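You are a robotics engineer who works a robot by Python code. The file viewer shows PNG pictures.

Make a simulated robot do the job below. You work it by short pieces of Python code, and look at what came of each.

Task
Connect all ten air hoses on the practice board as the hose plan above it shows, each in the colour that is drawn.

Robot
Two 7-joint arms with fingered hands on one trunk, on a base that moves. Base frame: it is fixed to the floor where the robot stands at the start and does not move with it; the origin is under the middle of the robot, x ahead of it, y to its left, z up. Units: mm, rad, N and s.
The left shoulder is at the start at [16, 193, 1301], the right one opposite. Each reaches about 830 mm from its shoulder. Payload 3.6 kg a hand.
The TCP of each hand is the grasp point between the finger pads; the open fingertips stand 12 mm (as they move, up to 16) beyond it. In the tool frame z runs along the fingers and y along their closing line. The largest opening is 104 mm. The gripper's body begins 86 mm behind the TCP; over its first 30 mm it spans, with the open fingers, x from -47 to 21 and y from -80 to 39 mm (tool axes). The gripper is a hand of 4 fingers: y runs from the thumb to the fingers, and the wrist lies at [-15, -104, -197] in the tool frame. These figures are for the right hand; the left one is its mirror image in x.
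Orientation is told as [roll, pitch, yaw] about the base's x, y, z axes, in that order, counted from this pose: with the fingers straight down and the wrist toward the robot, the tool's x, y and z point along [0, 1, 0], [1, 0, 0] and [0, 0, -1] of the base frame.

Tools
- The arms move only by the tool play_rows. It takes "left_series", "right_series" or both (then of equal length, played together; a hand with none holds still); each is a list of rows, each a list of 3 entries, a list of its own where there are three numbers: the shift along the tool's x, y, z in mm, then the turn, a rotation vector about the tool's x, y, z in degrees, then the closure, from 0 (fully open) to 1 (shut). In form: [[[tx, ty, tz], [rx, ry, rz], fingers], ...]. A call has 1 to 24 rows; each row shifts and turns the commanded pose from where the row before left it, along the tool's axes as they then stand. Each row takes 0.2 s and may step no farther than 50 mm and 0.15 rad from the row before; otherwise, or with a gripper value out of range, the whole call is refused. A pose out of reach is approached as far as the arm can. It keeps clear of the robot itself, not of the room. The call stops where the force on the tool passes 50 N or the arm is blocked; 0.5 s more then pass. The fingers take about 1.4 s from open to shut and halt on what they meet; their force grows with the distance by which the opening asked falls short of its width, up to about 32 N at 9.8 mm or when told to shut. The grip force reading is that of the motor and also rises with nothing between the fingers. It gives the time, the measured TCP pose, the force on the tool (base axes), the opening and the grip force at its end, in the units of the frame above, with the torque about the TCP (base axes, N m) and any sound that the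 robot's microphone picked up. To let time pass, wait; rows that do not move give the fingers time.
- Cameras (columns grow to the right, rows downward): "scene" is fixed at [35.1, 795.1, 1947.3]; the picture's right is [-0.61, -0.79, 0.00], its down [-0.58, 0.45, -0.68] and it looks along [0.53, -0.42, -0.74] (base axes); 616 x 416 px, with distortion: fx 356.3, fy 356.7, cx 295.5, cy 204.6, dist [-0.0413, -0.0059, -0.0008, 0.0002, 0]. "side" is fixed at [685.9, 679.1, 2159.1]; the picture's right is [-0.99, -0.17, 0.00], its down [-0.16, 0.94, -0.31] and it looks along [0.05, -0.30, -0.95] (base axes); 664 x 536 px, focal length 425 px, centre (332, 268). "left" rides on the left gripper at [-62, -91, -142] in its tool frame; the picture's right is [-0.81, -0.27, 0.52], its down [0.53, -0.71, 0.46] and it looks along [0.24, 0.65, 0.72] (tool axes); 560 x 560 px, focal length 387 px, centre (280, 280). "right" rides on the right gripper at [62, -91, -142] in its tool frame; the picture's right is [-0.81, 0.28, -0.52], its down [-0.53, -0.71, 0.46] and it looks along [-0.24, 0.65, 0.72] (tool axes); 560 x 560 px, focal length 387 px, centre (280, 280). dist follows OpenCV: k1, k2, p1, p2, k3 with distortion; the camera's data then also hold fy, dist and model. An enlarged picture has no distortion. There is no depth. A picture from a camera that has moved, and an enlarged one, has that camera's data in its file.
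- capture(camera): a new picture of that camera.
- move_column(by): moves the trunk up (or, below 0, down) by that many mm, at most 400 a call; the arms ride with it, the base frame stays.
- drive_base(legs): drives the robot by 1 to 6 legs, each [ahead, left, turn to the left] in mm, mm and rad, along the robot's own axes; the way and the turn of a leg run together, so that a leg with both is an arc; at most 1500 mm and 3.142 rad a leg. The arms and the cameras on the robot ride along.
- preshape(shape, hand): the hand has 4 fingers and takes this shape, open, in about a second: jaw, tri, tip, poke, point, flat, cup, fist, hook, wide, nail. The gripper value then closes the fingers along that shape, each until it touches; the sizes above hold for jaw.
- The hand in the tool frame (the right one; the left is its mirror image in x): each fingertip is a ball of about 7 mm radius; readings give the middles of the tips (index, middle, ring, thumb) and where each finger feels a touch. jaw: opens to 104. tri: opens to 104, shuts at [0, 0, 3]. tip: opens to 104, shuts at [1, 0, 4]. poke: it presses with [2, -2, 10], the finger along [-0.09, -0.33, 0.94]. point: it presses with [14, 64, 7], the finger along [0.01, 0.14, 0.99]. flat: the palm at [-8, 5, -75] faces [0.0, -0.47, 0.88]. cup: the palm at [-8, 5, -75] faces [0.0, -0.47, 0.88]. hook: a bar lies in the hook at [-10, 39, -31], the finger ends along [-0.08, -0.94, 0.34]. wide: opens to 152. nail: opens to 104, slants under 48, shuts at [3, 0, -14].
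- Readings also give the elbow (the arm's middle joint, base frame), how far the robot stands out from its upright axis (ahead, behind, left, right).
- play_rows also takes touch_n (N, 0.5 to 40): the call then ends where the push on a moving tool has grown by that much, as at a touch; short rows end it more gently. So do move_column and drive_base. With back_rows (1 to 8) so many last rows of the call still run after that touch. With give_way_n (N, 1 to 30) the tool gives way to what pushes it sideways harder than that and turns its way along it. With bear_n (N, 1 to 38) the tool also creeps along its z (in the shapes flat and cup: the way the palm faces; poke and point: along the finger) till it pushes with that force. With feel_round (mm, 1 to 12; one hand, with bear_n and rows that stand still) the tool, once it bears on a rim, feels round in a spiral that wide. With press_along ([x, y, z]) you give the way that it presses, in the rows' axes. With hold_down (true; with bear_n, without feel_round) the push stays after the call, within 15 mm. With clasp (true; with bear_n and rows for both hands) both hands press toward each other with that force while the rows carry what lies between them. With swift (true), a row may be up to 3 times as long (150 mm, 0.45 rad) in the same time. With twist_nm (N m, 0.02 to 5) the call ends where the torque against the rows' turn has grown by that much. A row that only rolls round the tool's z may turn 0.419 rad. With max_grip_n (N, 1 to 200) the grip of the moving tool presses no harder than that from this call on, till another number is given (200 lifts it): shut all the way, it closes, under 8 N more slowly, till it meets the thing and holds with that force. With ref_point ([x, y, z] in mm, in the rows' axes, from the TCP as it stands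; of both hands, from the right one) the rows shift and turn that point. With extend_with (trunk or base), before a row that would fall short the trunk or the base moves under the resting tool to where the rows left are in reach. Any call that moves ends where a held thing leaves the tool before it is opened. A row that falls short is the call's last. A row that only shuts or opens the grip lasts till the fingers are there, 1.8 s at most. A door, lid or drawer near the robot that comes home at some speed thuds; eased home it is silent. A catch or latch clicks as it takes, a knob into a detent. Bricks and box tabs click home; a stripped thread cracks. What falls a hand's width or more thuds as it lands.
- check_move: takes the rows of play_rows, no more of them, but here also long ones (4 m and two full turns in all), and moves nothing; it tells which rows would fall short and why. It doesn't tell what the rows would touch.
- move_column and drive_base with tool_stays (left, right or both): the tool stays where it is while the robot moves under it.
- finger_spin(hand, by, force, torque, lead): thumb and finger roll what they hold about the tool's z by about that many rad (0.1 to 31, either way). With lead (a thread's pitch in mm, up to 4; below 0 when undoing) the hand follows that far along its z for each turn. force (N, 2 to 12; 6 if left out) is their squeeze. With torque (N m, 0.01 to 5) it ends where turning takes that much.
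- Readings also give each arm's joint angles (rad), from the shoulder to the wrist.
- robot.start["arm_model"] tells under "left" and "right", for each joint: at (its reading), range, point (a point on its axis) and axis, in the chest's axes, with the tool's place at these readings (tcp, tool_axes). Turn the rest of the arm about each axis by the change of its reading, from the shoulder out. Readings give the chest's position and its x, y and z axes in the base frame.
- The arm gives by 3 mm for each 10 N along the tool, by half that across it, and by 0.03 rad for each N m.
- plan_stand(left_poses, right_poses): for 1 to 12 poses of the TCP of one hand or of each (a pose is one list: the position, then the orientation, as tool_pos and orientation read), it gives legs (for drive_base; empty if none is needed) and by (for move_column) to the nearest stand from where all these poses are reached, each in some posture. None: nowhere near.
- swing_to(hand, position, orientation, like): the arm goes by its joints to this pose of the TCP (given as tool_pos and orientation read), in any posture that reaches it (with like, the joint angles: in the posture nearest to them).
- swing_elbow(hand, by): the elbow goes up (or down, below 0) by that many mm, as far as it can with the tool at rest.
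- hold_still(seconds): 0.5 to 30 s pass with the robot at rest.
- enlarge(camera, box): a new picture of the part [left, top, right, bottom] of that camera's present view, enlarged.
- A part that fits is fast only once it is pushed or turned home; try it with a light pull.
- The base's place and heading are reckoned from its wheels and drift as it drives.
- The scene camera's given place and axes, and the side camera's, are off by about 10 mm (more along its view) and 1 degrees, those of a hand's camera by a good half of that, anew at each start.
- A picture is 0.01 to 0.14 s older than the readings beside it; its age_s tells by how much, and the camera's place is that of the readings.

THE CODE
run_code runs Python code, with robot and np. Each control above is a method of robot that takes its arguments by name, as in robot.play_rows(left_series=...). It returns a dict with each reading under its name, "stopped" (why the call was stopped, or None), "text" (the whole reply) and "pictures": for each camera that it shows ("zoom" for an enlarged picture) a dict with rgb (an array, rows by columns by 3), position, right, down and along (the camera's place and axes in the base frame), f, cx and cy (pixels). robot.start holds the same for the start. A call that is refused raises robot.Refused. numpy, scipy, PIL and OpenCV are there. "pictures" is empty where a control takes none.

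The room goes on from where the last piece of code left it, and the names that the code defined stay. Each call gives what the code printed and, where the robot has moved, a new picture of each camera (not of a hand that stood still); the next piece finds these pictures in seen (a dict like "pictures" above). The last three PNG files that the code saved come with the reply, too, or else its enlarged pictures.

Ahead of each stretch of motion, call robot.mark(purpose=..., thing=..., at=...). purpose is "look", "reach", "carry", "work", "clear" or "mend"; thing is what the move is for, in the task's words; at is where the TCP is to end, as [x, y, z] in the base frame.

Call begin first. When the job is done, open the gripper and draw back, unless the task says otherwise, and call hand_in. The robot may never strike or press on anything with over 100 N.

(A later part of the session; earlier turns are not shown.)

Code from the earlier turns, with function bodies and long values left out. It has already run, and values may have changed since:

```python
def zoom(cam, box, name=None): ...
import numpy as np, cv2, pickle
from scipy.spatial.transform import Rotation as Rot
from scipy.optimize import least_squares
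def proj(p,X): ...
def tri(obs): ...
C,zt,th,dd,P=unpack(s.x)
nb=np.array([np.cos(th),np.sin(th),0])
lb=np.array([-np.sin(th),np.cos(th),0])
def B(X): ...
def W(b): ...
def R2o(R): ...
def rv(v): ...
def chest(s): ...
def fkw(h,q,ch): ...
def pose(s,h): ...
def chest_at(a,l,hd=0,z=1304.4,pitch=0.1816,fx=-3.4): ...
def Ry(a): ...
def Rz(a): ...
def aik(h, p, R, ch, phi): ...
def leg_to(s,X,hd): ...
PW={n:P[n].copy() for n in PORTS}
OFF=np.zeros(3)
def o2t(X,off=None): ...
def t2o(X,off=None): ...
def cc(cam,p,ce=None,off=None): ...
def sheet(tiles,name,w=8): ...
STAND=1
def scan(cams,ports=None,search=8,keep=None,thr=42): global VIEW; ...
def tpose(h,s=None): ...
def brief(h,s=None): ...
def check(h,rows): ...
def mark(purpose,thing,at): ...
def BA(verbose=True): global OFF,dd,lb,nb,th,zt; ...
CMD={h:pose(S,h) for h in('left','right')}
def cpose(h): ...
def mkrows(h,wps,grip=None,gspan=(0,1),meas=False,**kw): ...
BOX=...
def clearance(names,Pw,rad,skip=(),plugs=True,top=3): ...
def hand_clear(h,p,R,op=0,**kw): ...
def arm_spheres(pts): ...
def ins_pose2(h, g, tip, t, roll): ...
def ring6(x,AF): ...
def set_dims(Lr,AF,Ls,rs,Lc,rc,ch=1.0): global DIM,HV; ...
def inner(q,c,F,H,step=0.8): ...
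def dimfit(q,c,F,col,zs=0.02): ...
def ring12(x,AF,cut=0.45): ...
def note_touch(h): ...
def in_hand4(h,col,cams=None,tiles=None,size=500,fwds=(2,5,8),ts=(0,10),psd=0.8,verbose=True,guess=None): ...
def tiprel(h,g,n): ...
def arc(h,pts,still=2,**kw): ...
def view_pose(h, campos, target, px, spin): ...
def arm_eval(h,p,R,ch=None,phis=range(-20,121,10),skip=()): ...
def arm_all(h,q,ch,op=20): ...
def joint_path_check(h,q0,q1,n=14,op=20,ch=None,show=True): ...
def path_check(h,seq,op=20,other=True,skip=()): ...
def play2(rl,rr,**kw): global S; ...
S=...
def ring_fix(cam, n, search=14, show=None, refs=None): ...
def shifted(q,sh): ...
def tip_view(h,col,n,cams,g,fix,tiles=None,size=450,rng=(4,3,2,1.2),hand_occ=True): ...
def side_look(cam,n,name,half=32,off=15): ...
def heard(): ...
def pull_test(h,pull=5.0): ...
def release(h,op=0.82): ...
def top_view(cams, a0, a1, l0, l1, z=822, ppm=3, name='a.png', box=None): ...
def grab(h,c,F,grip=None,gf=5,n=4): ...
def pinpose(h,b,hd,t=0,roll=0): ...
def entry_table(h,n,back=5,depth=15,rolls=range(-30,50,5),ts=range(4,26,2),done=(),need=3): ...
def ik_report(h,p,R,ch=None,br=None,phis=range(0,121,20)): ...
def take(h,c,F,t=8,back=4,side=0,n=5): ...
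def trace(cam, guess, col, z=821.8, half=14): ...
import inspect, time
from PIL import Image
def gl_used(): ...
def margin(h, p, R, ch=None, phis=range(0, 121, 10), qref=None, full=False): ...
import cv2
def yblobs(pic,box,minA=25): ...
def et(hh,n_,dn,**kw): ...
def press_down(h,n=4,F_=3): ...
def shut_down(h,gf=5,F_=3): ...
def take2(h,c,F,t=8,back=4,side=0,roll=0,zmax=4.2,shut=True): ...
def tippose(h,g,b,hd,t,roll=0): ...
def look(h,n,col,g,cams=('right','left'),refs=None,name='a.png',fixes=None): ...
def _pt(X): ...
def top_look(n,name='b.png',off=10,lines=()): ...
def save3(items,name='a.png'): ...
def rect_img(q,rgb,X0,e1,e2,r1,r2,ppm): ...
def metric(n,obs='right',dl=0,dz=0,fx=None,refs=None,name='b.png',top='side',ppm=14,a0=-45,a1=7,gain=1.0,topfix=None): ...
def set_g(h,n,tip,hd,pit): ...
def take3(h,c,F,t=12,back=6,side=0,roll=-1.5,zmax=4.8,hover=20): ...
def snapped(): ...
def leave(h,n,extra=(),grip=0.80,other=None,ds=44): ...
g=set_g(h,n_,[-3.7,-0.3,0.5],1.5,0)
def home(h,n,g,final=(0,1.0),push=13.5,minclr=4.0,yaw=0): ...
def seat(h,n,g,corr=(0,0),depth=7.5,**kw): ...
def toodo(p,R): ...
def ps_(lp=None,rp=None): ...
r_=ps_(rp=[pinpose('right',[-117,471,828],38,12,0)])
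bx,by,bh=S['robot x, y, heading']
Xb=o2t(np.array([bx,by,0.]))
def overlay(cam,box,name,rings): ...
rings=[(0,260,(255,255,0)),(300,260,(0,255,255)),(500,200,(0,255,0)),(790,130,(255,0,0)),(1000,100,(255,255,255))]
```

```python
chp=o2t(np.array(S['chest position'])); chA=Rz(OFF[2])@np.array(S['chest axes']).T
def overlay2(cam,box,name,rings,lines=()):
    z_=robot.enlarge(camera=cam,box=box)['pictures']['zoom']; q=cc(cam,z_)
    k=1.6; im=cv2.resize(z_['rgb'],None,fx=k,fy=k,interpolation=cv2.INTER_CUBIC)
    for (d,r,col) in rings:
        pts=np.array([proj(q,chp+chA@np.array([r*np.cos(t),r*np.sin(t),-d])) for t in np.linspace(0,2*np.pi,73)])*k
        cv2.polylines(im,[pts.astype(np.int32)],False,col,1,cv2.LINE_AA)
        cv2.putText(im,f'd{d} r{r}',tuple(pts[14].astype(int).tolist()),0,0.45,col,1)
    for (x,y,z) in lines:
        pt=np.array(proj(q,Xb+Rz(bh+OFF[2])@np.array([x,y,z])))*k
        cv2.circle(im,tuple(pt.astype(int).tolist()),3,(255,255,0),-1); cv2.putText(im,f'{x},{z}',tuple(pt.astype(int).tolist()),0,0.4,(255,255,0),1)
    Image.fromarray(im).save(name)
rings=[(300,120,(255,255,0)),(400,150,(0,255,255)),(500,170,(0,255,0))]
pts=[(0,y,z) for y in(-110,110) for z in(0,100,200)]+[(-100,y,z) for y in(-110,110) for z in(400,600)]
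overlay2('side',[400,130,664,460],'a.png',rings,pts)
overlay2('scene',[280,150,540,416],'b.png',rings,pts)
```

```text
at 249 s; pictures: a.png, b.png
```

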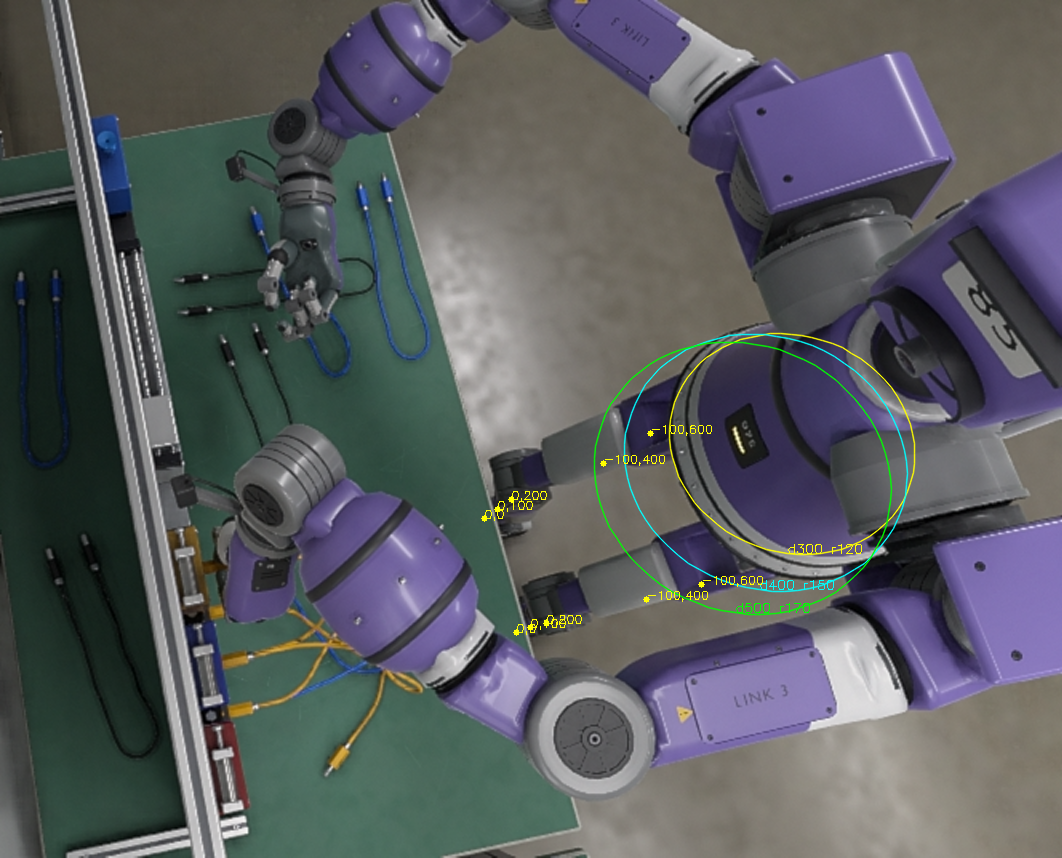

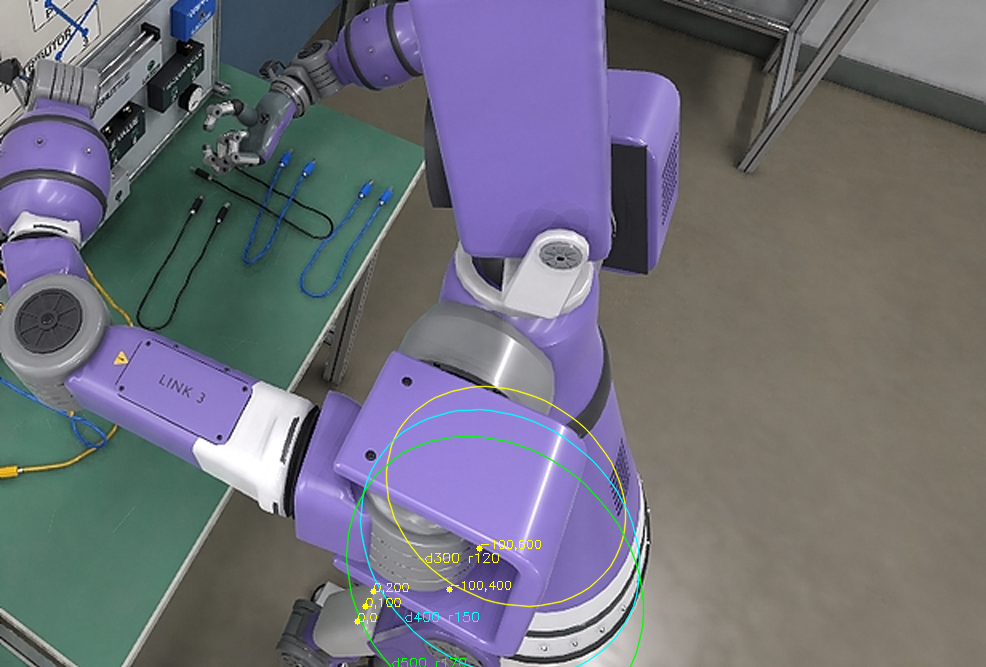

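```python
qa=cc('side',robot.enlarge(camera='side',box=[400,130,664,460])['pictures']['zoom'])
qb=cc('scene',robot.enlarge(camera='scene',box=[280,150,540,416])['pictures']['zoom'])
Rb=Rz(bh+OFF[2])
X_,r_=tri([(qa,548/1.6,603/1.6),(qb,312/1.6,632/1.6)]); print('knee',Rb.T@(X_-Xb),r_)
obsr=[(qa,672,430),(qa,690,360),(qa,750,326),(qa,690,500),(qa,740,552),(qa,810,578),(qb,652,540),(qb,640,600),(qb,600,645),(qb,540,663),(qb,643,490)]
def resid(x):
    C=Xb+Rb@np.array([x[0],0,x[1]]); A=Rb@Ry(x[3]); out=[]
    ts=np.linspace(0,2*np.pi,361); P=C+(A@np.stack([x[2]*np.cos(ts),x[2]*np.sin(ts),0*ts])).T
    for q,u,v in obsr:
        uv=np.array([proj(q,p_) for p_ in P[::3]])*1.6
        out.append(np.min(np.hypot(uv[:,0]-u,uv[:,1]-v)))
    return out+[(x[3]-0.18)*20]
so=least_squares(resid,[-110,880,140,0.18],diff_step=[0.03,0.004,0.02,0.1]); print(so.x,np.round(so.fun,1))
```

```text
knee [ 64.83  82.9  451.13] [5.79 5.79]
[-76.59 988.43 142.94  -0.03] [ 3.9  2.1  2.4  2.   2.4  2.8  1.2  4.6  3.   5.2  4.6 -4.3]
at 249 s; pictures: 1118_zoom.png, 1119_zoom.png
```

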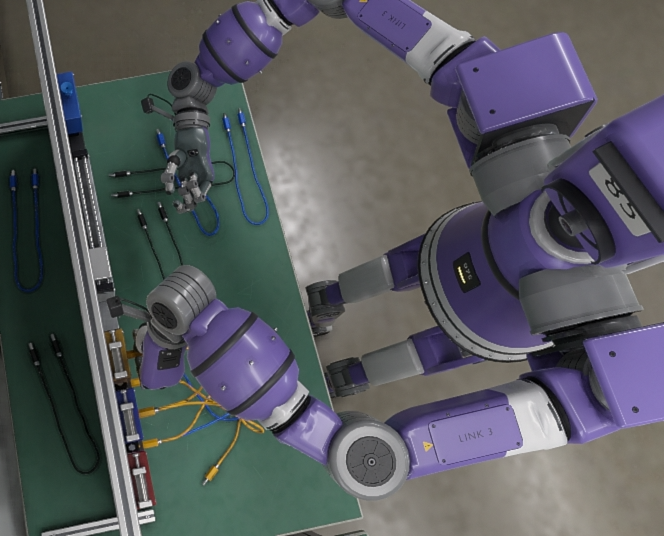

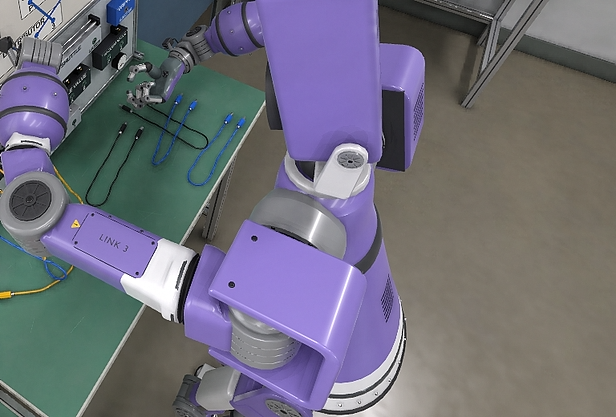

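```python
z_=robot.enlarge(camera='scene',box=[300,215,400,330])['pictures']['zoom']; q_=cc('scene',z_)
im=cv2.resize(z_['rgb'],None,fx=2,fy=2,interpolation=cv2.INTER_CUBIC)
im=np.clip(255*(im/255.)**0.6,0,255).astype(np.uint8)
for a in (-350,-300,-250):
    for l in (-350,-300,-250):
        pt=(np.array(proj(q_,W([a,l,0])))*2).astype(int).tolist(); cv2.circle(im,tuple(pt),3,(255,255,0),-1); cv2.putText(im,f'{a},{l}',tuple(pt),0,0.4,(255,255,0),1)
Image.fromarray(im).save('a.png')
print(chest_at(-430,400,-20))
print(chest(S))
```

```text
(array([ 256.12,  519.6 , 1304.4 ]), array([[ 0.98,  0.  ,  0.18],
       [-0.  ,  1.  , -0.  ],
       [-0.18,  0.  ,  0.98]]))
(array([ 165.9,  322.4, 1301.4]), array([[ 0.92, -0.35,  0.18],
       [ 0.35,  0.94,  0.07],
       [-0.19, -0.  ,  0.98]]))
at 249 s; pictures: a.png
```

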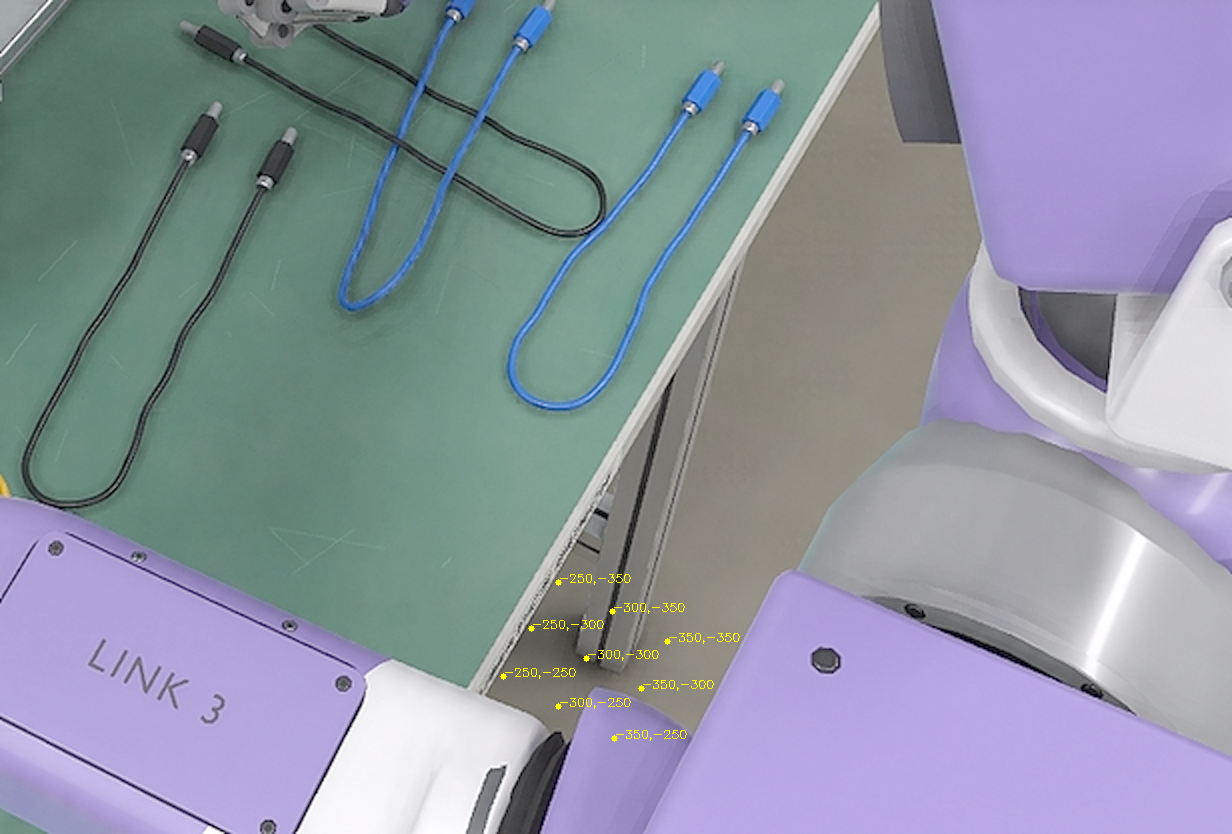

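```python
def arm_best(h,p,R,ch,phis=range(0,121,10),skip=(),branch=None,minm=0.05):
    best=None
    for ph in phis:
        for q,m in [(x[0],x[1]) if isinstance(x,(tuple,list)) else (x,None) for x in aik(h,p,R,ch,np.radians(ph))]:
            if m is not None and m<minm: continue
            if branch is not None and np.sign(q[5])!=branch: continue
            if q[0]<-0.9: continue
            pts=fkw(h,q,ch)[2]
            cl=clearance(*arm_spheres(pts),top=1,skip=skip)[0]
            if best is None or cl[0]>best[0][0]: best=(cl,ph,np.round(q,2),round(float(m),2),np.round(B(pts[3])))
    return best
_x=aik('left',t2o(tpose('left')[0]),Rz(-OFF[2])@tpose('left')[1],chest(S),np.radians(90)); print(_x[:1])
_f=fkw('left',_x[0][0],chest(S)); print(type(_f),len(_f),[np.shape(z) for z in _f])
```

```text
[(array([ 1.74,  0.17, -1.58,  1.19,  1.23, -1.69,  2.6 ]), np.float64(0.3133332063865917))]
<class 'tuple'> 4 [(3,), (3, 3), (7, 3), (7, 3)]
at 249 s; pictures: none, as the robot has not moved
```

```python
print(np.round(_f[2]),np.round(_f[3],2))
BOX['SIGN']=(-20,240,900,1250,820,1150)
cands=[]
# points on K3's bend with their tangent (heading of hand, left hand)
for (pt,hd_) in [((117,424),150),((105,428),180),((94,425),-150),((86,417),-125),((124,415),125)]:
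    for t_ in (-10,0,10,20):
        p,R=pinpose('left',[pt[0],pt[1],828],hd_,t_,-2)
        hc=hand_clear('left',p,R,20,skip=('TABLE',))[0]
        wr=B(p+R@np.array([15,-104,-197.]))
        print(pt,hd_,t_,hc,np.round(wr))
        if hc[0]>8: cands.append((pt,hd_,t_,p,R,hc))
```

```text
[[ 140.  446. 1298.]
 [ 116.  510. 1298.]
 [ 197.  557. 1295.]
 [ 400.  642. 1290.]
 [ 491.  608. 1287.]
 [ 645.  488. 1283.]
 [ 649.  506. 1231.]] [[ 0.35 -0.94  0.  ]
 [ 0.02  0.01  1.  ]
 [-0.86 -0.51  0.02]
 [-0.03  0.   -1.  ]
 [-0.79  0.62  0.02]
 [-0.59 -0.74 -0.32]
 [-0.08 -0.34  0.94]]
(117, 424) 150 -10 (24.1, 'WALL', 'wrist') [ 160.  527. 1007.]
(117, 424) 150 0 (-3.6, 'WALL', 'wrist') [ 188.  511. 1007.]
(117, 424) 150 10 (-30.7, 'WALL', 'wrist') [ 215.  495. 1001.]
(117, 424) 150 20 (-56.4, 'WALL', 'wrist') [240. 479. 990.]
(105, 428) 180 -10 (-17.8, 'PANEL', 'wrist') [  91.  538. 1007.]
(105, 428) 180 0 (-11.2, 'PANEL', 'cam') [ 123.  538. 1007.]
(105, 428) 180 10 (12.9, 'PANEL', 'cam') [ 154.  538. 1001.]
(105, 428) 180 20 (-0.1, 'WALL', 'wrist') [184. 538. 990.]
(94, 425) -150 -10 (-63.6, 'PANEL', 'wrist') [  27.  513. 1007.]
(94, 425) -150 0 (-54.7, 'PANEL', 'wrist') [  54.  529. 1007.]
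(94, 425) -150 10 (-25.4, 'PANEL', 'wrist') [  82.  545. 1001.]
(94, 425) -150 20 (-17.8, 'PANEL', 'cam') [108. 560. 990.]
(86, 417) -125 -10 (-44.0, 'PANEL', 'flange') [ -12.  469. 1007.]
(86, 417) -125 0 (-45.2, 'PANEL', 'flange') [   6.  495. 1007.]
(86, 417) -125 10 (-61.0, 'PANEL', 'wrist') [  24.  520. 1001.]
(86, 417) -125 20 (-50.2, 'PANEL', 'wrist') [ 42. 545. 990.]
(124, 415) 125 -10 (-22.2, 'WALL', 'wrist') [ 206.  490. 1007.]
(124, 415) 125 0 (-40.6, 'WALL', 'wrist') [ 225.  464. 1007.]
(124, 415) 125 10 (-58.4, 'WALL', 'wrist') [ 242.  438. 1001.]
(124, 415) 125 20 (-75.3, 'WALL', 'wrist') [259. 413. 990.]
at 249 s; pictures: none, as the robot has not moved
```

```python
cands=[]
for (pt,hd_) in [((117,424),150),((113,426),160),((109,427),170)]:
    for t_ in (-15,-10,-5,0,5):
        p,R=pinpose('left',[pt[0],pt[1],828],hd_,t_,-3)
        hc=hand_clear('left',p,R,20,skip=('TABLE',))[0]
        if hc[0]>10: cands.append((pt,hd_,t_,p,R,hc)); print(pt,hd_,t_,hc,np.round(B(p+R@np.array([15,-104,-197.]))))
t0=time.time(); res=[]
for (pt,hd_,t_,p,R,hc) in cands[::2]:
    for ba in (-440,-490):
        for bl in (400,500,600,700,800):
            for bh_ in (0,-25,-50):
                b_=arm_best('left',p,R,chest_at(ba,bl,bh_),phis=range(20,121,20),skip=('TABLE',))
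                if b_: res.append((b_[0][0],ba,bl,bh_,pt,hd_,t_,b_))
res.sort(key=lambda x:-x[0])
print(time.time()-t0,len(res))
for x in res[:25]: print(x[1:])
```

```text
(117, 424) 150 -15 (27.7, 'FOOTL', 'thb') [ 148.  537. 1003.]
(117, 424) 150 -10 (22.6, 'WALL', 'wrist') [ 161.  529. 1005.]
(113, 426) 160 -15 (15.2, 'PANEL', 'wrist') [ 124.  543. 1003.]
(113, 426) 160 -10 (20.8, 'PANEL', 'cam') [ 138.  537. 1005.]
(113, 426) 160 -5 (24.6, 'FOOTL', 'thb') [ 154.  532. 1006.]
(113, 426) 160 0 (15.5, 'WALL', 'wrist') [ 169.  526. 1005.]
(109, 427) 170 0 (12.9, 'PANEL', 'cam') [ 146.  536. 1005.]
(109, 427) 170 5 (22.0, 'FOOTL', 'thb') [ 162.  533. 1003.]
1.3876233100891113 38
(-440, 600, -50, (117, 424), 150, -15, ((21.0, 'PANEL', 'fore'), 100, array([ 1.04,  0.9 , -1.42,  1.03,  2.3 , -0.63, -1.81]), 0.56, array([  -1.,  728., 1163.])))
(-440, 600, -50, (113, 426), 160, -5, ((20.1, 'PANEL', 'fore'), 100, array([ 1.07,  0.88, -1.43,  0.99,  2.27, -0.67, -1.54]), 0.6, array([  -0.,  720., 1164.])))
(-440, 600, -50, (109, 427), 170, 0, ((19.7, 'PANEL', 'fore'), 100, array([ 1.05,  0.9 , -1.42,  1.04,  2.21, -0.6 , -1.31]), 0.65, array([  -1.,  728., 1164.])))
(-440, 500, -50, (113, 426), 160, -5, ((15.4, 'PANEL', 'fore'), 120, array([ 1.15,  1.12, -1.75,  1.17,  2.69, -0.59, -1.87]), 0.18, array([   7.,  684., 1205.])))
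(-440, 500, -50, (117, 424), 150, -15, ((15.0, 'PANEL', 'fore'), 120, array([ 1.12,  1.14, -1.73,  1.2 ,  2.75, -0.57, -2.17]), 0.11, array([   6.,  690., 1205.])))
(-440, 700, -50, (117, 424), 150, -15, ((14.8, 'PANEL', 'fore'), 100, array([ 1.21,  0.55, -1.59,  0.61,  2.46, -0.7 , -1.87]), 0.4, array([ -21.,  717., 1155.])))
(-440, 700, -50, (109, 427), 170, 0, ((13.8, 'PANEL', 'fore'), 100, array([ 1.21,  0.56, -1.59,  0.63,  2.38, -0.67, -1.38]), 0.48, array([ -20.,  718., 1157.])))
(-440, 500, -50, (109, 427), 170, 0, ((13.6, 'PANEL', 'fore'), 120, array([ 1.13,  1.14, -1.74,  1.22,  2.67, -0.53, -1.68]), 0.19, array([   6.,  690., 1206.])))
(-440, 700, -50, (113, 426), 160, -5, ((11.0, 'PANEL', 'fore'), 100, array([ 1.22,  0.51, -1.59,  0.51,  2.44, -0.76, -1.63]), 0.42, array([ -27.,  703., 1155.])))
(-440, 600, -50, (113, 426), 160, -15, ((8.9, 'PANEL', 'fore'), 120, array([ 1.32,  0.94, -1.95,  1.19,  2.81, -0.31, -1.93]), 0.05, array([  16.,  722., 1204.])))
(-440, 700, -50, (113, 426), 160, -15, ((7.8, 'PANEL', 'fore'), 100, array([ 1.2 ,  0.66, -1.6 ,  0.86,  2.27, -0.46, -1.53]), 0.59, array([  -9.,  747., 1160.])))
(-440, 500, -50, (113, 426), 160, -15, ((5.9, 'PANEL', 'fore'), 120, array([ 1.09,  1.19, -1.71,  1.34,  2.74, -0.37, -2.05]), 0.12, array([   2.,  706., 1210.])))
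(-440, 400, -50, (117, 424), 150, -15, ((0.6, 'PANEL', 'fore'), 120, array([ 0.62,  1.3 , -1.2 ,  1.23,  2.67, -0.7 , -2.28]), 0.19, array([ -21.,  657., 1206.])))
(-440, 400, -50, (109, 427), 170, 0, ((-0.3, 'PANEL', 'fore'), 120, array([ 0.62,  1.31, -1.2 ,  1.25,  2.61, -0.65, -1.81]), 0.25, array([ -21.,  658., 1207.])))
(-490, 600, -50, (113, 426), 160, -15, ((-0.5, 'PANEL', 'fore'), 100, array([ 1.07,  0.85, -1.41,  0.86,  2.36, -0.61, -1.77]), 0.5, array([ -52.,  712., 1160.])))
(-440, 400, -50, (113, 426), 160, -5, ((-0.8, 'PANEL', 'fore'), 100, array([ 0.24,  1.17, -0.54,  1.21,  2.18, -0.85, -1.78]), 0.68, array([ -46.,  667., 1167.])))
(-490, 600, -50, (117, 424), 150, -15, ((-1.3, 'PANEL', 'fore'), 100, array([ 1.12,  0.73, -1.44,  0.6 ,  2.47, -0.85, -2.04]), 0.39, array([ -57.,  675., 1155.])))
(-490, 600, -50, (109, 427), 170, 0, ((-2.1, 'PANEL', 'fore'), 100, array([ 1.12,  0.74, -1.44,  0.62,  2.4 , -0.81, -1.56]), 0.46, array([ -56.,  677., 1156.])))
(-490, 500, -50, (117, 424), 150, -15, ((-2.9, 'PANEL', 'fore'), 100, array([ 0.88,  0.99, -1.18,  0.86,  2.38, -0.86, -2.07]), 0.49, array([ -58.,  668., 1160.])))
(-490, 500, -50, (113, 426), 160, -15, ((-3.2, 'PANEL', 'fore'), 100, array([ 0.77,  1.06, -1.09,  1.05,  2.3 , -0.66, -1.85]), 0.56, array([ -63.,  696., 1163.])))
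(-440, 500, -25, (113, 426), 160, -15, ((-3.4, 'PANEL', 'fore'), 100, array([ 1.23,  0.57, -1.67,  0.88,  2.37, -0.66, -1.85]), 0.49, array([ -65.,  696., 1161.])))
(-490, 500, -50, (109, 427), 170, 0, ((-4.0, 'PANEL', 'fore'), 100, array([ 0.88,  1.  , -1.18,  0.88,  2.32, -0.82, -1.6 ]), 0.55, array([ -57.,  670., 1161.])))
(-440, 400, -50, (113, 426), 160, -15, ((-4.1, 'PANEL', 'fore'), 120, array([ 0.4 ,  1.34, -1.  ,  1.36,  2.68, -0.52, -2.17]), 0.19, array([ -30.,  675., 1210.])))
(-490, 600, -50, (113, 426), 160, -5, ((-5.5, 'PANEL', 'fore'), 80, array([ 1.04,  0.66, -1.05,  0.5 ,  2.06, -0.98, -1.73]), 0.47, array([ -67.,  662., 1140.])))
(-490, 500, -50, (113, 426), 160, -5, ((-5.7, 'PANEL', 'fore'), 100, array([ 0.92,  0.97, -1.21,  0.82,  2.34, -0.89, -1.81]), 0.52, array([ -56.,  659., 1161.])))
at 249 s; pictures: none, as the robot has not moved
```

```python
def margin2(h,p,R,ch,sg6=None,phis=range(0,121,10)):
    out=[]
    if sg6 is None: sg6=-1 if h=='left' else 1
    for ph in phis:
        for q,m in aik(h,p,R,ch,np.radians(ph)):
            if np.sign(q[5])==sg6 and q[2]<0.3 and q[0]>-0.5:
                cl=clearance(*arm_spheres(fkw(h,q,ch)[2]),top=1)[0]
                out.append((ph,np.round(q,2).tolist(),round(float(m),2),cl))
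    if not out: return None
    b=max(out,key=lambda x:min(x[2],0.3)-abs(x[0]-70)*1e-4)
    return b+(out[0][0],out[-1][0])
gR=(np.array([9.5,-1.5,-8.6]),np.diag([-1,1,1.])@g[1]@np.diag([1,-1,1.]))
for bl in (480,520,560):
    ch_=chest_at(-586,bl,0)
    print('--',bl)
    print('pick',margin2('right',*pinpose('right',[-120,468,828],38,12,-1.5),ch_))
    print('mid',margin2('right',*pinpose('right',[-260,490,880],65,12,0),ch_))
    print('mid2',margin2('right',*pinpose('right',[-270,520,1050],50,12,10),ch_))
    for ro in (0,20):
        print('ins',ro,margin2('right',*ins_pose2('right',gR,PW['RED']+nb*16,13,ro),ch_),margin2('right',*ins_pose2('right',gR,PW['RED']-nb*40,13,ro),ch_))
print(hand_clear('right',*ins_pose2('right',gR,PW['RED']+nb*16,13,20),5))
# mirrored observer pose
pr_,Rr_=tpose('right'); Mb=np.eye(3)-2*np.outer(lb,lb)
Robs_R=Rr_.copy(); Robs_L=Mb@Rr_@np.diag([-1,1,1.])
print(np.linalg.det(Robs_L))
pobs=W([-124,690,1054])
for bl in (480,520,560): print(margin2('left',pobs,Robs_L,chest_at(-586,bl,0)))
print(hand_clear('left',pobs,Robs_L,16))
```

```text
-- 480
pick (100, [1.35, 0.08, -2.06, 1.33, -2.5, 1.42, -0.5], 0.37, (143.0, 'TABLE', 'fore'), 0, 120)
mid (0, [0.1, 0.08, -0.79, 2.02, 2.6, 1.49, -1.91], 0.26, (162.5, 'TABLE', 'fore'), 0, 120)
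mid2 (110, [1.95, 0.12, -1.94, 2.21, -1.95, 1.57, -0.23], 0.3, (223.8, 'PANEL', 'upper'), 80, 120)
ins 0 (120, [1.91, -0.06, -2.07, 1.03, -1.72, 1.66, -0.55], 0.34, (74.7, 'PANEL', 'fore'), 80, 120) (120, [1.98, 0.03, -2.06, 1.37, -1.68, 1.7, -0.32], 0.3, (122.4, 'PANEL', 'fore'), 100, 120)
ins 20 (90, [1.71, 0.22, -1.59, 1.25, -1.97, 1.67, -0.54], 0.34, (74.4, 'PANEL', 'fore'), 50, 120) (100, [1.84, 0.31, -1.76, 1.55, -1.82, 1.62, -0.3], 0.38, (122.7, 'PANEL', 'fore'), 70, 120)
-- 520
pick (100, [1.35, 0.2, -2.05, 1.43, -2.56, 1.42, -0.51], 0.31, (143.1, 'TABLE', 'fore'), 0, 120)
mid (0, [0.02, 0.13, -0.67, 2.1, 2.65, 1.43, -2.0], 0.22, (164.9, 'TABLE', 'fore'), 0, 120)
mid2 (100, [1.81, 0.3, -1.85, 2.32, -2.06, 1.71, -0.31], 0.19, (226.7, 'PANEL', 'upper'), 80, 120)
ins 0 (120, [1.94, 0.06, -2.08, 1.17, -1.74, 1.64, -0.53], 0.37, (74.4, 'PANEL', 'fore'), 0, 120) (120, [2.01, 0.14, -2.08, 1.48, -1.71, 1.68, -0.32], 0.33, (122.6, 'PANEL', 'fore'), 100, 120)
ins 20 (90, [1.71, 0.33, -1.59, 1.33, -1.98, 1.66, -0.56], 0.35, (75.3, 'PANEL', 'fore'), 50, 120) (100, [1.84, 0.42, -1.77, 1.63, -1.84, 1.61, -0.34], 0.4, (124.2, 'PANEL', 'fore'), 70, 120)
-- 560
pick (110, [1.44, 0.27, -2.18, 1.51, -2.52, 1.34, -0.43], 0.35, (146.7, 'TABLE', 'fore'), 0, 120)
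mid (0, [-0.06, 0.14, -0.53, 2.17, 2.71, 1.36, -2.11], 0.15, (167.6, 'TABLE', 'fore'), 0, 120)
mid2 (90, [1.64, 0.49, -1.72, 2.42, -2.18, 1.84, -0.45], 0.09, (245.9, 'PANEL', 'upper'), 80, 120)
ins 0 (120, [1.97, 0.17, -2.1, 1.27, -1.77, 1.61, -0.53], 0.4, (74.8, 'PANEL', 'fore'), 0, 120) (120, [2.03, 0.26, -2.11, 1.57, -1.74, 1.65, -0.33], 0.35, (123.4, 'PANEL', 'fore'), 100, 120)
ins 20 (90, [1.71, 0.44, -1.58, 1.39, -1.98, 1.65, -0.6], 0.36, (76.8, 'PANEL', 'fore'), 50, 120) (100, [1.85, 0.53, -1.78, 1.68, -1.85, 1.59, -0.39], 0.42, (126.2, 'PANEL', 'fore'), 70, 120)
[(5.7, 'BLUE', 'iPIP'), (6.9, 'RED', 'iDIP'), (13.9, 'PANEL', 'cam')]
0.9999999999999997
(70, [0.48, 0.94, -0.45, 1.43, 2.47, -1.18, 2.05], 0.39, (148.6, 'BOXES', 'fore'), 20, 90)
(70, [0.5, 0.92, -0.53, 1.53, 2.46, -1.06, 2.07], 0.4, (148.1, 'BOXES', 'fore'), 20, 120)
(70, [0.54, 0.91, -0.63, 1.6, 2.45, -0.93, 2.1], 0.41, (147.7, 'BOXES', 'fore'), 10, 120)
[(87.4, 'SIGN', 'cam'), (131.5, 'BOXES', 'iMCP'), (169.6, 'RACK', 'iPIP')]
at 249 s; pictures: none, as the robot has not moved
```

```python
wp=leave('left','GOLD')
wpL=wp+[(W([-170,340,1175]),Rot.from_matrix(wp[-1][1]).as_matrix()),(W([-190,440,1190]),Robs_L)]
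# smooth the turn over the last two stretches
Ra=wp[-1][1]; dRv=Rot.from_matrix(Robs_L@Ra.T).as_rotvec(); print(np.degrees(np.linalg.norm(dRv)))
wpL[2]=(W([-150,330,1160]),rv(dRv*0.35)@Ra)
rl=mkrows('left',wpL,grip=0.85)[0]; print(len(rl),check('left',rl))
pR,RR_=pinpose('right',[-290,130,1080],40,12,5)
dRv=Rot.from_matrix(RR_@cpose('right')[1].T).as_rotvec(); print(np.degrees(np.linalg.norm(dRv)))
rr=mkrows('right',[(pR,RR_)],grip=0.80)[0]; print(len(rr),check('right',rr))
print(margin2('right',pR,RR_,chest(S)))
seqR=mkrows('right',[(pR,RR_)],grip=0.80)[1]; print(path_check('right',seqR,op=16,other=False))
seqL=mkrows('left',wpL,grip=0.85)[1]; print(path_check('left',seqL[3:],op=16,other=False))
```

```text
moved [ 0.45 -1.66  1.  ] F [ 5.79  1.63 -0.44] gf 32.1 w 3.4 tips [-4.0, 8.6, -13.2] [-4.6, -11.4, -14.9]  []
112.04481396253796
18 (True, 'every row is in reach\nleft fingertips at the last pose, as now bent (base frame): [[460.0, 639.0, 1171.0], [428.0, 665.0, 1180.0], [412.0, 663.0, 1188.0], [462.0, 663.0, 1196.0]]')
136.40038458962235
20 (False, 'right hand would fall short: row 17, 18, 19, 20 (row 17: joint 4 at its end (1 is at the shoulder); short by 13.0 mm and 0.122 rad; no clear posture reaches the last pose from here; it does with the base -71.0 mm ahead and 71.0 to the left; it does with the tool turned by [-0.244, -0.07, -0.017] rad about the base axes; with extend_with the robot looks for a place from which the rows are in reach)\nright fingertips at the last pose, as now bent (base frame): [[495.0, 308.0, 1075.0], [471.0, 300.0, 1106.0], [460.0, 286.0, 1111.0], [468.0, 323.0, 1079.0]]')
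None
((102.7, 'GRIPB', 'cam', 1), (124, 'cam', 'fore', 15))
((68.5, 'plugBLUE', 'iPIP', 0), (251, 'thIP', 'iDIP', 0))
at 252 s; pictures: scene, left, side
```

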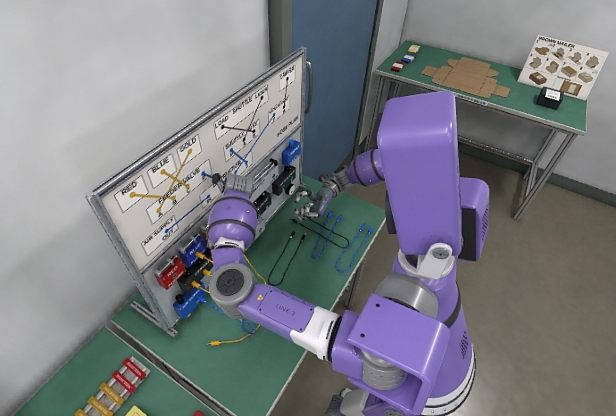

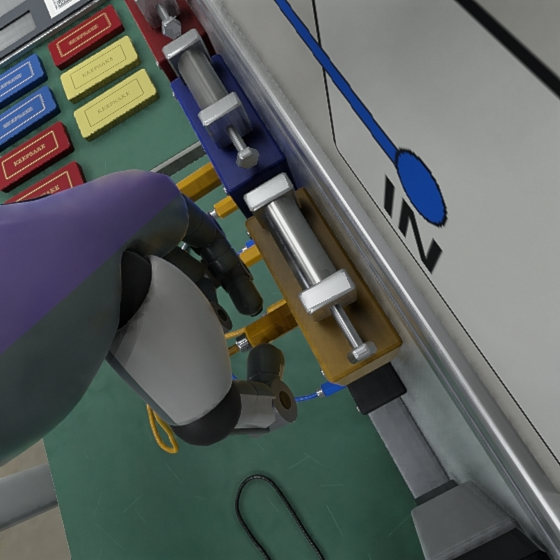

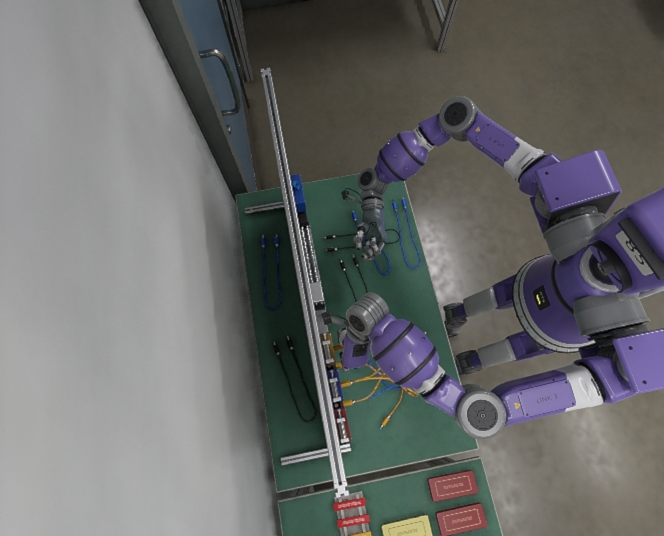

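```python
for b_,hd_,t_,ro in [([-190,100,1135],30,12,10),([-180,80,1135],35,8,15),([-170,60,1135],35,12,15)]:
    pR,RR_=pinpose('right',b_,hd_,t_,ro)
    rr,seqR=mkrows('right',[(pR,RR_)],grip=0.80)
    print(len(rr),check('right',rr)[1][:140],margin2('right',pR,RR_,chest(S)),path_check('right',seqR,op=16,other=True))
```

```text
19 every row is in reach
right fingertips at the last pose, as now bent (base frame): [[597.0, 312.0, 1129.0], [575.0, 307.0, 1162.0], [562.0,  (100, [2.05, 0.8, -1.78, 2.3, -1.84, 1.73, -0.53], 0.22, (245.3, 'PANEL', 'fore'), 90, 120) ((90.9, 'GRIPB', 'cam', 3), (55, 'cam', 'fore', 18))
19 every row is in reach
right fingertips at the last pose, as now bent (base frame): [[614.0, 298.0, 1128.0], [596.0, 291.0, 1163.0], [585.0,  (100, [2.1, 0.89, -1.82, 2.22, -1.77, 1.62, -0.8], 0.29, (225.1, 'PANEL', 'fore'), 80, 120) ((83.6, 'GRIPB', 'cam', 3), (58, 'cam', 'wrist', 18))
19 every row is in reach
right fingertips at the last pose, as now bent (base frame): [[630.0, 283.0, 1128.0], [611.0, 274.0, 1162.0], [600.0,  (90, [1.86, 1.0, -1.56, 2.23, -1.89, 1.7, -0.87], 0.28, (227.9, 'PANEL', 'fore'), 70, 120) ((84.6, 'GRIPB', 'cam', 3), (72, 'cam', 'wrist', 18))
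at 252 s; pictures: scene, side
```

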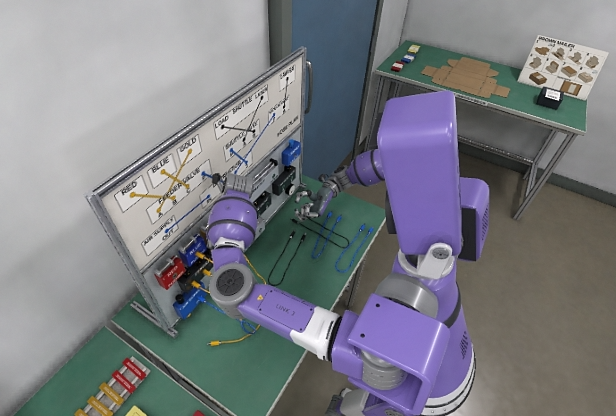

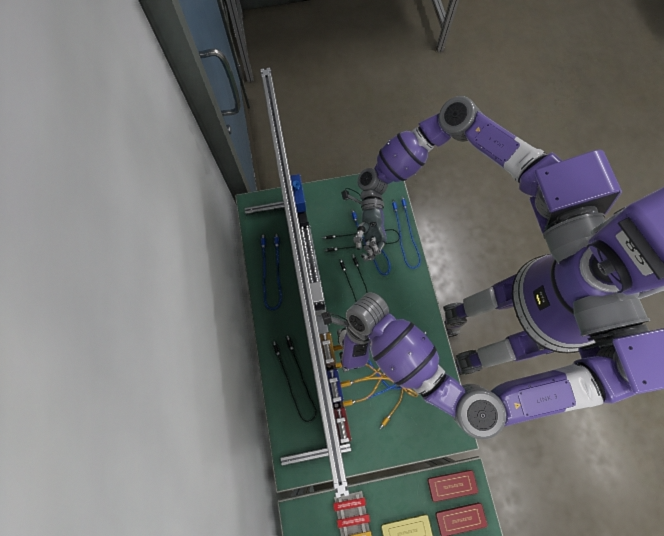

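```python
pR,RR_=pinpose('right',[-180,80,1135],35,8,15)
rr,seqR=mkrows('right',[(pR,RR_)],grip=0.80)
rl=mkrows('left',wpL,grip=0.85)[0]
mark('reach','yellow hose',W([-120,468,815]))
play2(rl,rr)
brief('left'); brief('right')
print(S['stands out'])
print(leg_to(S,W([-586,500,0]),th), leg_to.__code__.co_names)
top_view(['side'],-420,0,100,560,ppm=2.0,name='a.png')
```

```text
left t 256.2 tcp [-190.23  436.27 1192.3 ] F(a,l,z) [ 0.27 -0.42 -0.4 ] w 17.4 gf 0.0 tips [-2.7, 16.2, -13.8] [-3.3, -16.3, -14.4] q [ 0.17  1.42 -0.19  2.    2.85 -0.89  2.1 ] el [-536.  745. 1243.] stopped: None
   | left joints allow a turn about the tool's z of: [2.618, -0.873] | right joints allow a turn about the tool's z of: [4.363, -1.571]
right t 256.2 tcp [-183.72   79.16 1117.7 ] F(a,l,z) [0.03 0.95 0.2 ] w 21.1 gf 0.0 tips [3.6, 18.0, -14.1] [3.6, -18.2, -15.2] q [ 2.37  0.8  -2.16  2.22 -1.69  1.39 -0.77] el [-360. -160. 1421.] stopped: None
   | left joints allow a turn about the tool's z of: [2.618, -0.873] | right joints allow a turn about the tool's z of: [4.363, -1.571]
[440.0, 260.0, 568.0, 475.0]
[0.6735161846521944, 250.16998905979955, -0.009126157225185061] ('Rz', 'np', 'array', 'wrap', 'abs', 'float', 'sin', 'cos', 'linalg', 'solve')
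at 256 s; pictures: scene, right, left, side, a.png
```

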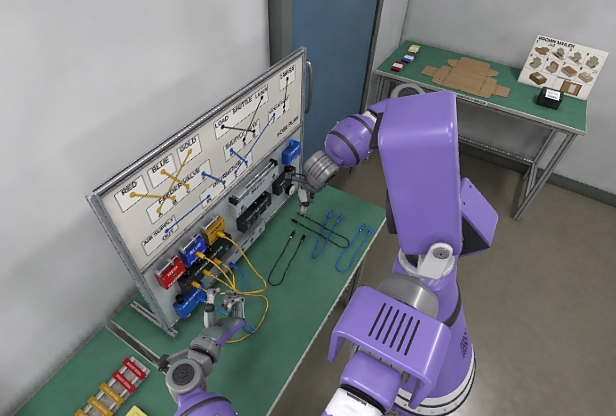

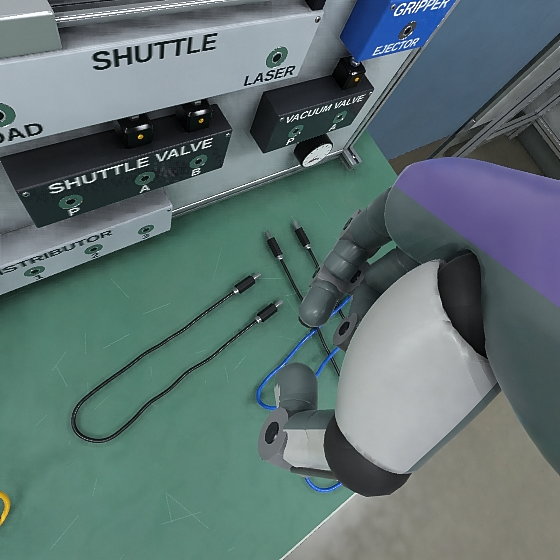

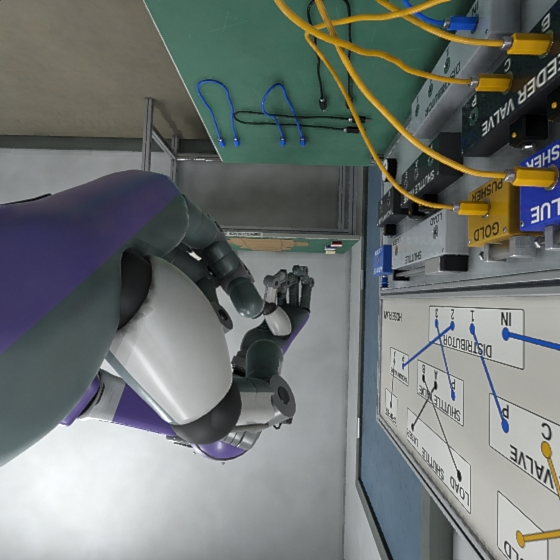

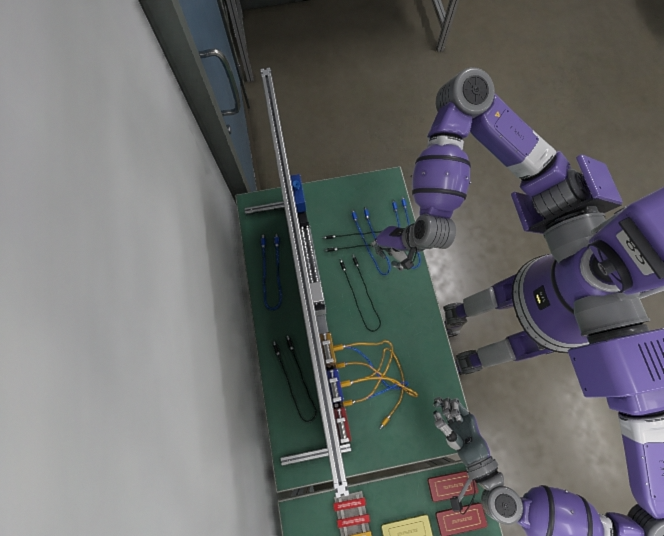

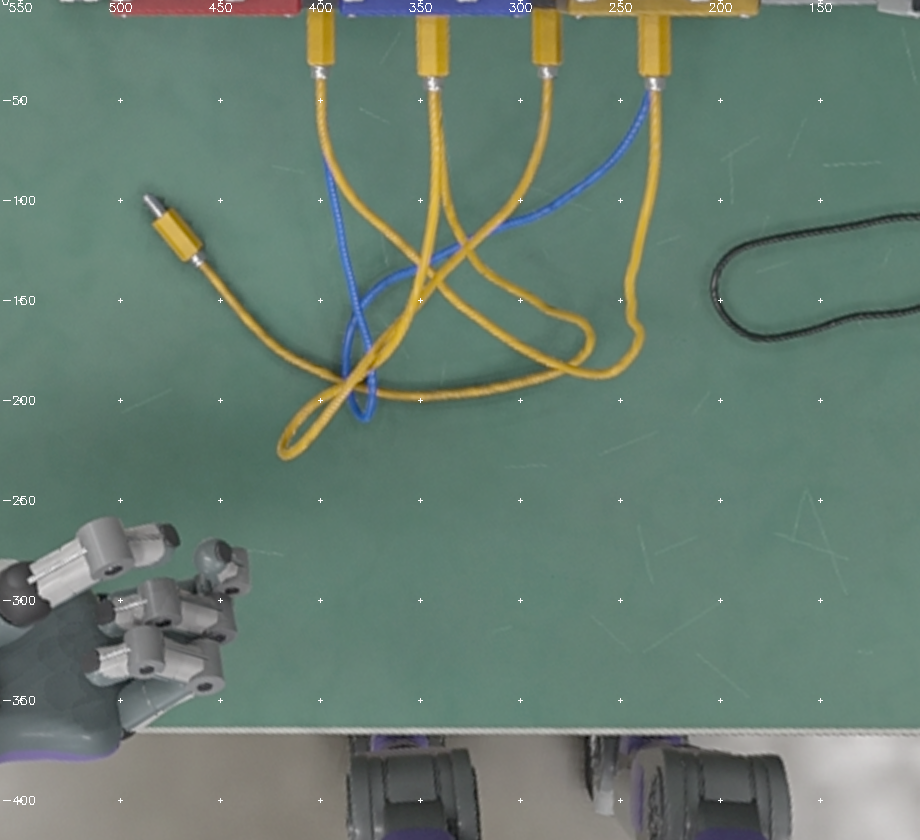

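```python
def drive(legs,**kw):
    global S,STAND
    S=robot.drive_base(legs=[list(map(float,l)) for l in legs],**kw)
    STAND+=1
    for hh in('left','right'): CMD[hh]=pose(S,hh)
    print('stopped',S['stopped'],S['robot x, y, heading'])
OFF_before=np.array(OFF).copy()
drive([[0,250,0]])
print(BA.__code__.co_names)
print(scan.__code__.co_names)
tl=[]
new=scan(['right','left'],ports=['RED','FV_P','LOAD','D1','D2','D3','SV_P','SV_A','SV_B','LASER'],search=16,keep=tl)
print([(o['cam'],o['n'],round(float(o['sc']))) for o in new])
sheet(tl,'a.png',8)
```

```text
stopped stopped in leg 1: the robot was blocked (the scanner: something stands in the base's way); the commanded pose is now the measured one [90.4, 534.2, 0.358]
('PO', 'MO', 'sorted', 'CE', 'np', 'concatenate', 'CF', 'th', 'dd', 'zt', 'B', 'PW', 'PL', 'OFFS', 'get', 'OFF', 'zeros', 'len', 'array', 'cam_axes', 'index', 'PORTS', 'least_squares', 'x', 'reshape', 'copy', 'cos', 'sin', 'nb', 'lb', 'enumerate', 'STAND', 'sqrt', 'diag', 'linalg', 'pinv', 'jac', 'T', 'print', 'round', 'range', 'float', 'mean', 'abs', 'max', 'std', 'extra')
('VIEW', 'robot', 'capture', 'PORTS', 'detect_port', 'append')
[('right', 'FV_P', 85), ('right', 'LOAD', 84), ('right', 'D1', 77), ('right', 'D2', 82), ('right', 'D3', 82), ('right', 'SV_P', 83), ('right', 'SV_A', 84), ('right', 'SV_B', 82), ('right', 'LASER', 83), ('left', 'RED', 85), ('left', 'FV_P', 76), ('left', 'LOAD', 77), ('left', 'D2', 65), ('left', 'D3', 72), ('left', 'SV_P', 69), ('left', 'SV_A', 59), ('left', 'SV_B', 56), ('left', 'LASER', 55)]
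at 263 s; pictures: scene, right, left, side, a.png
```

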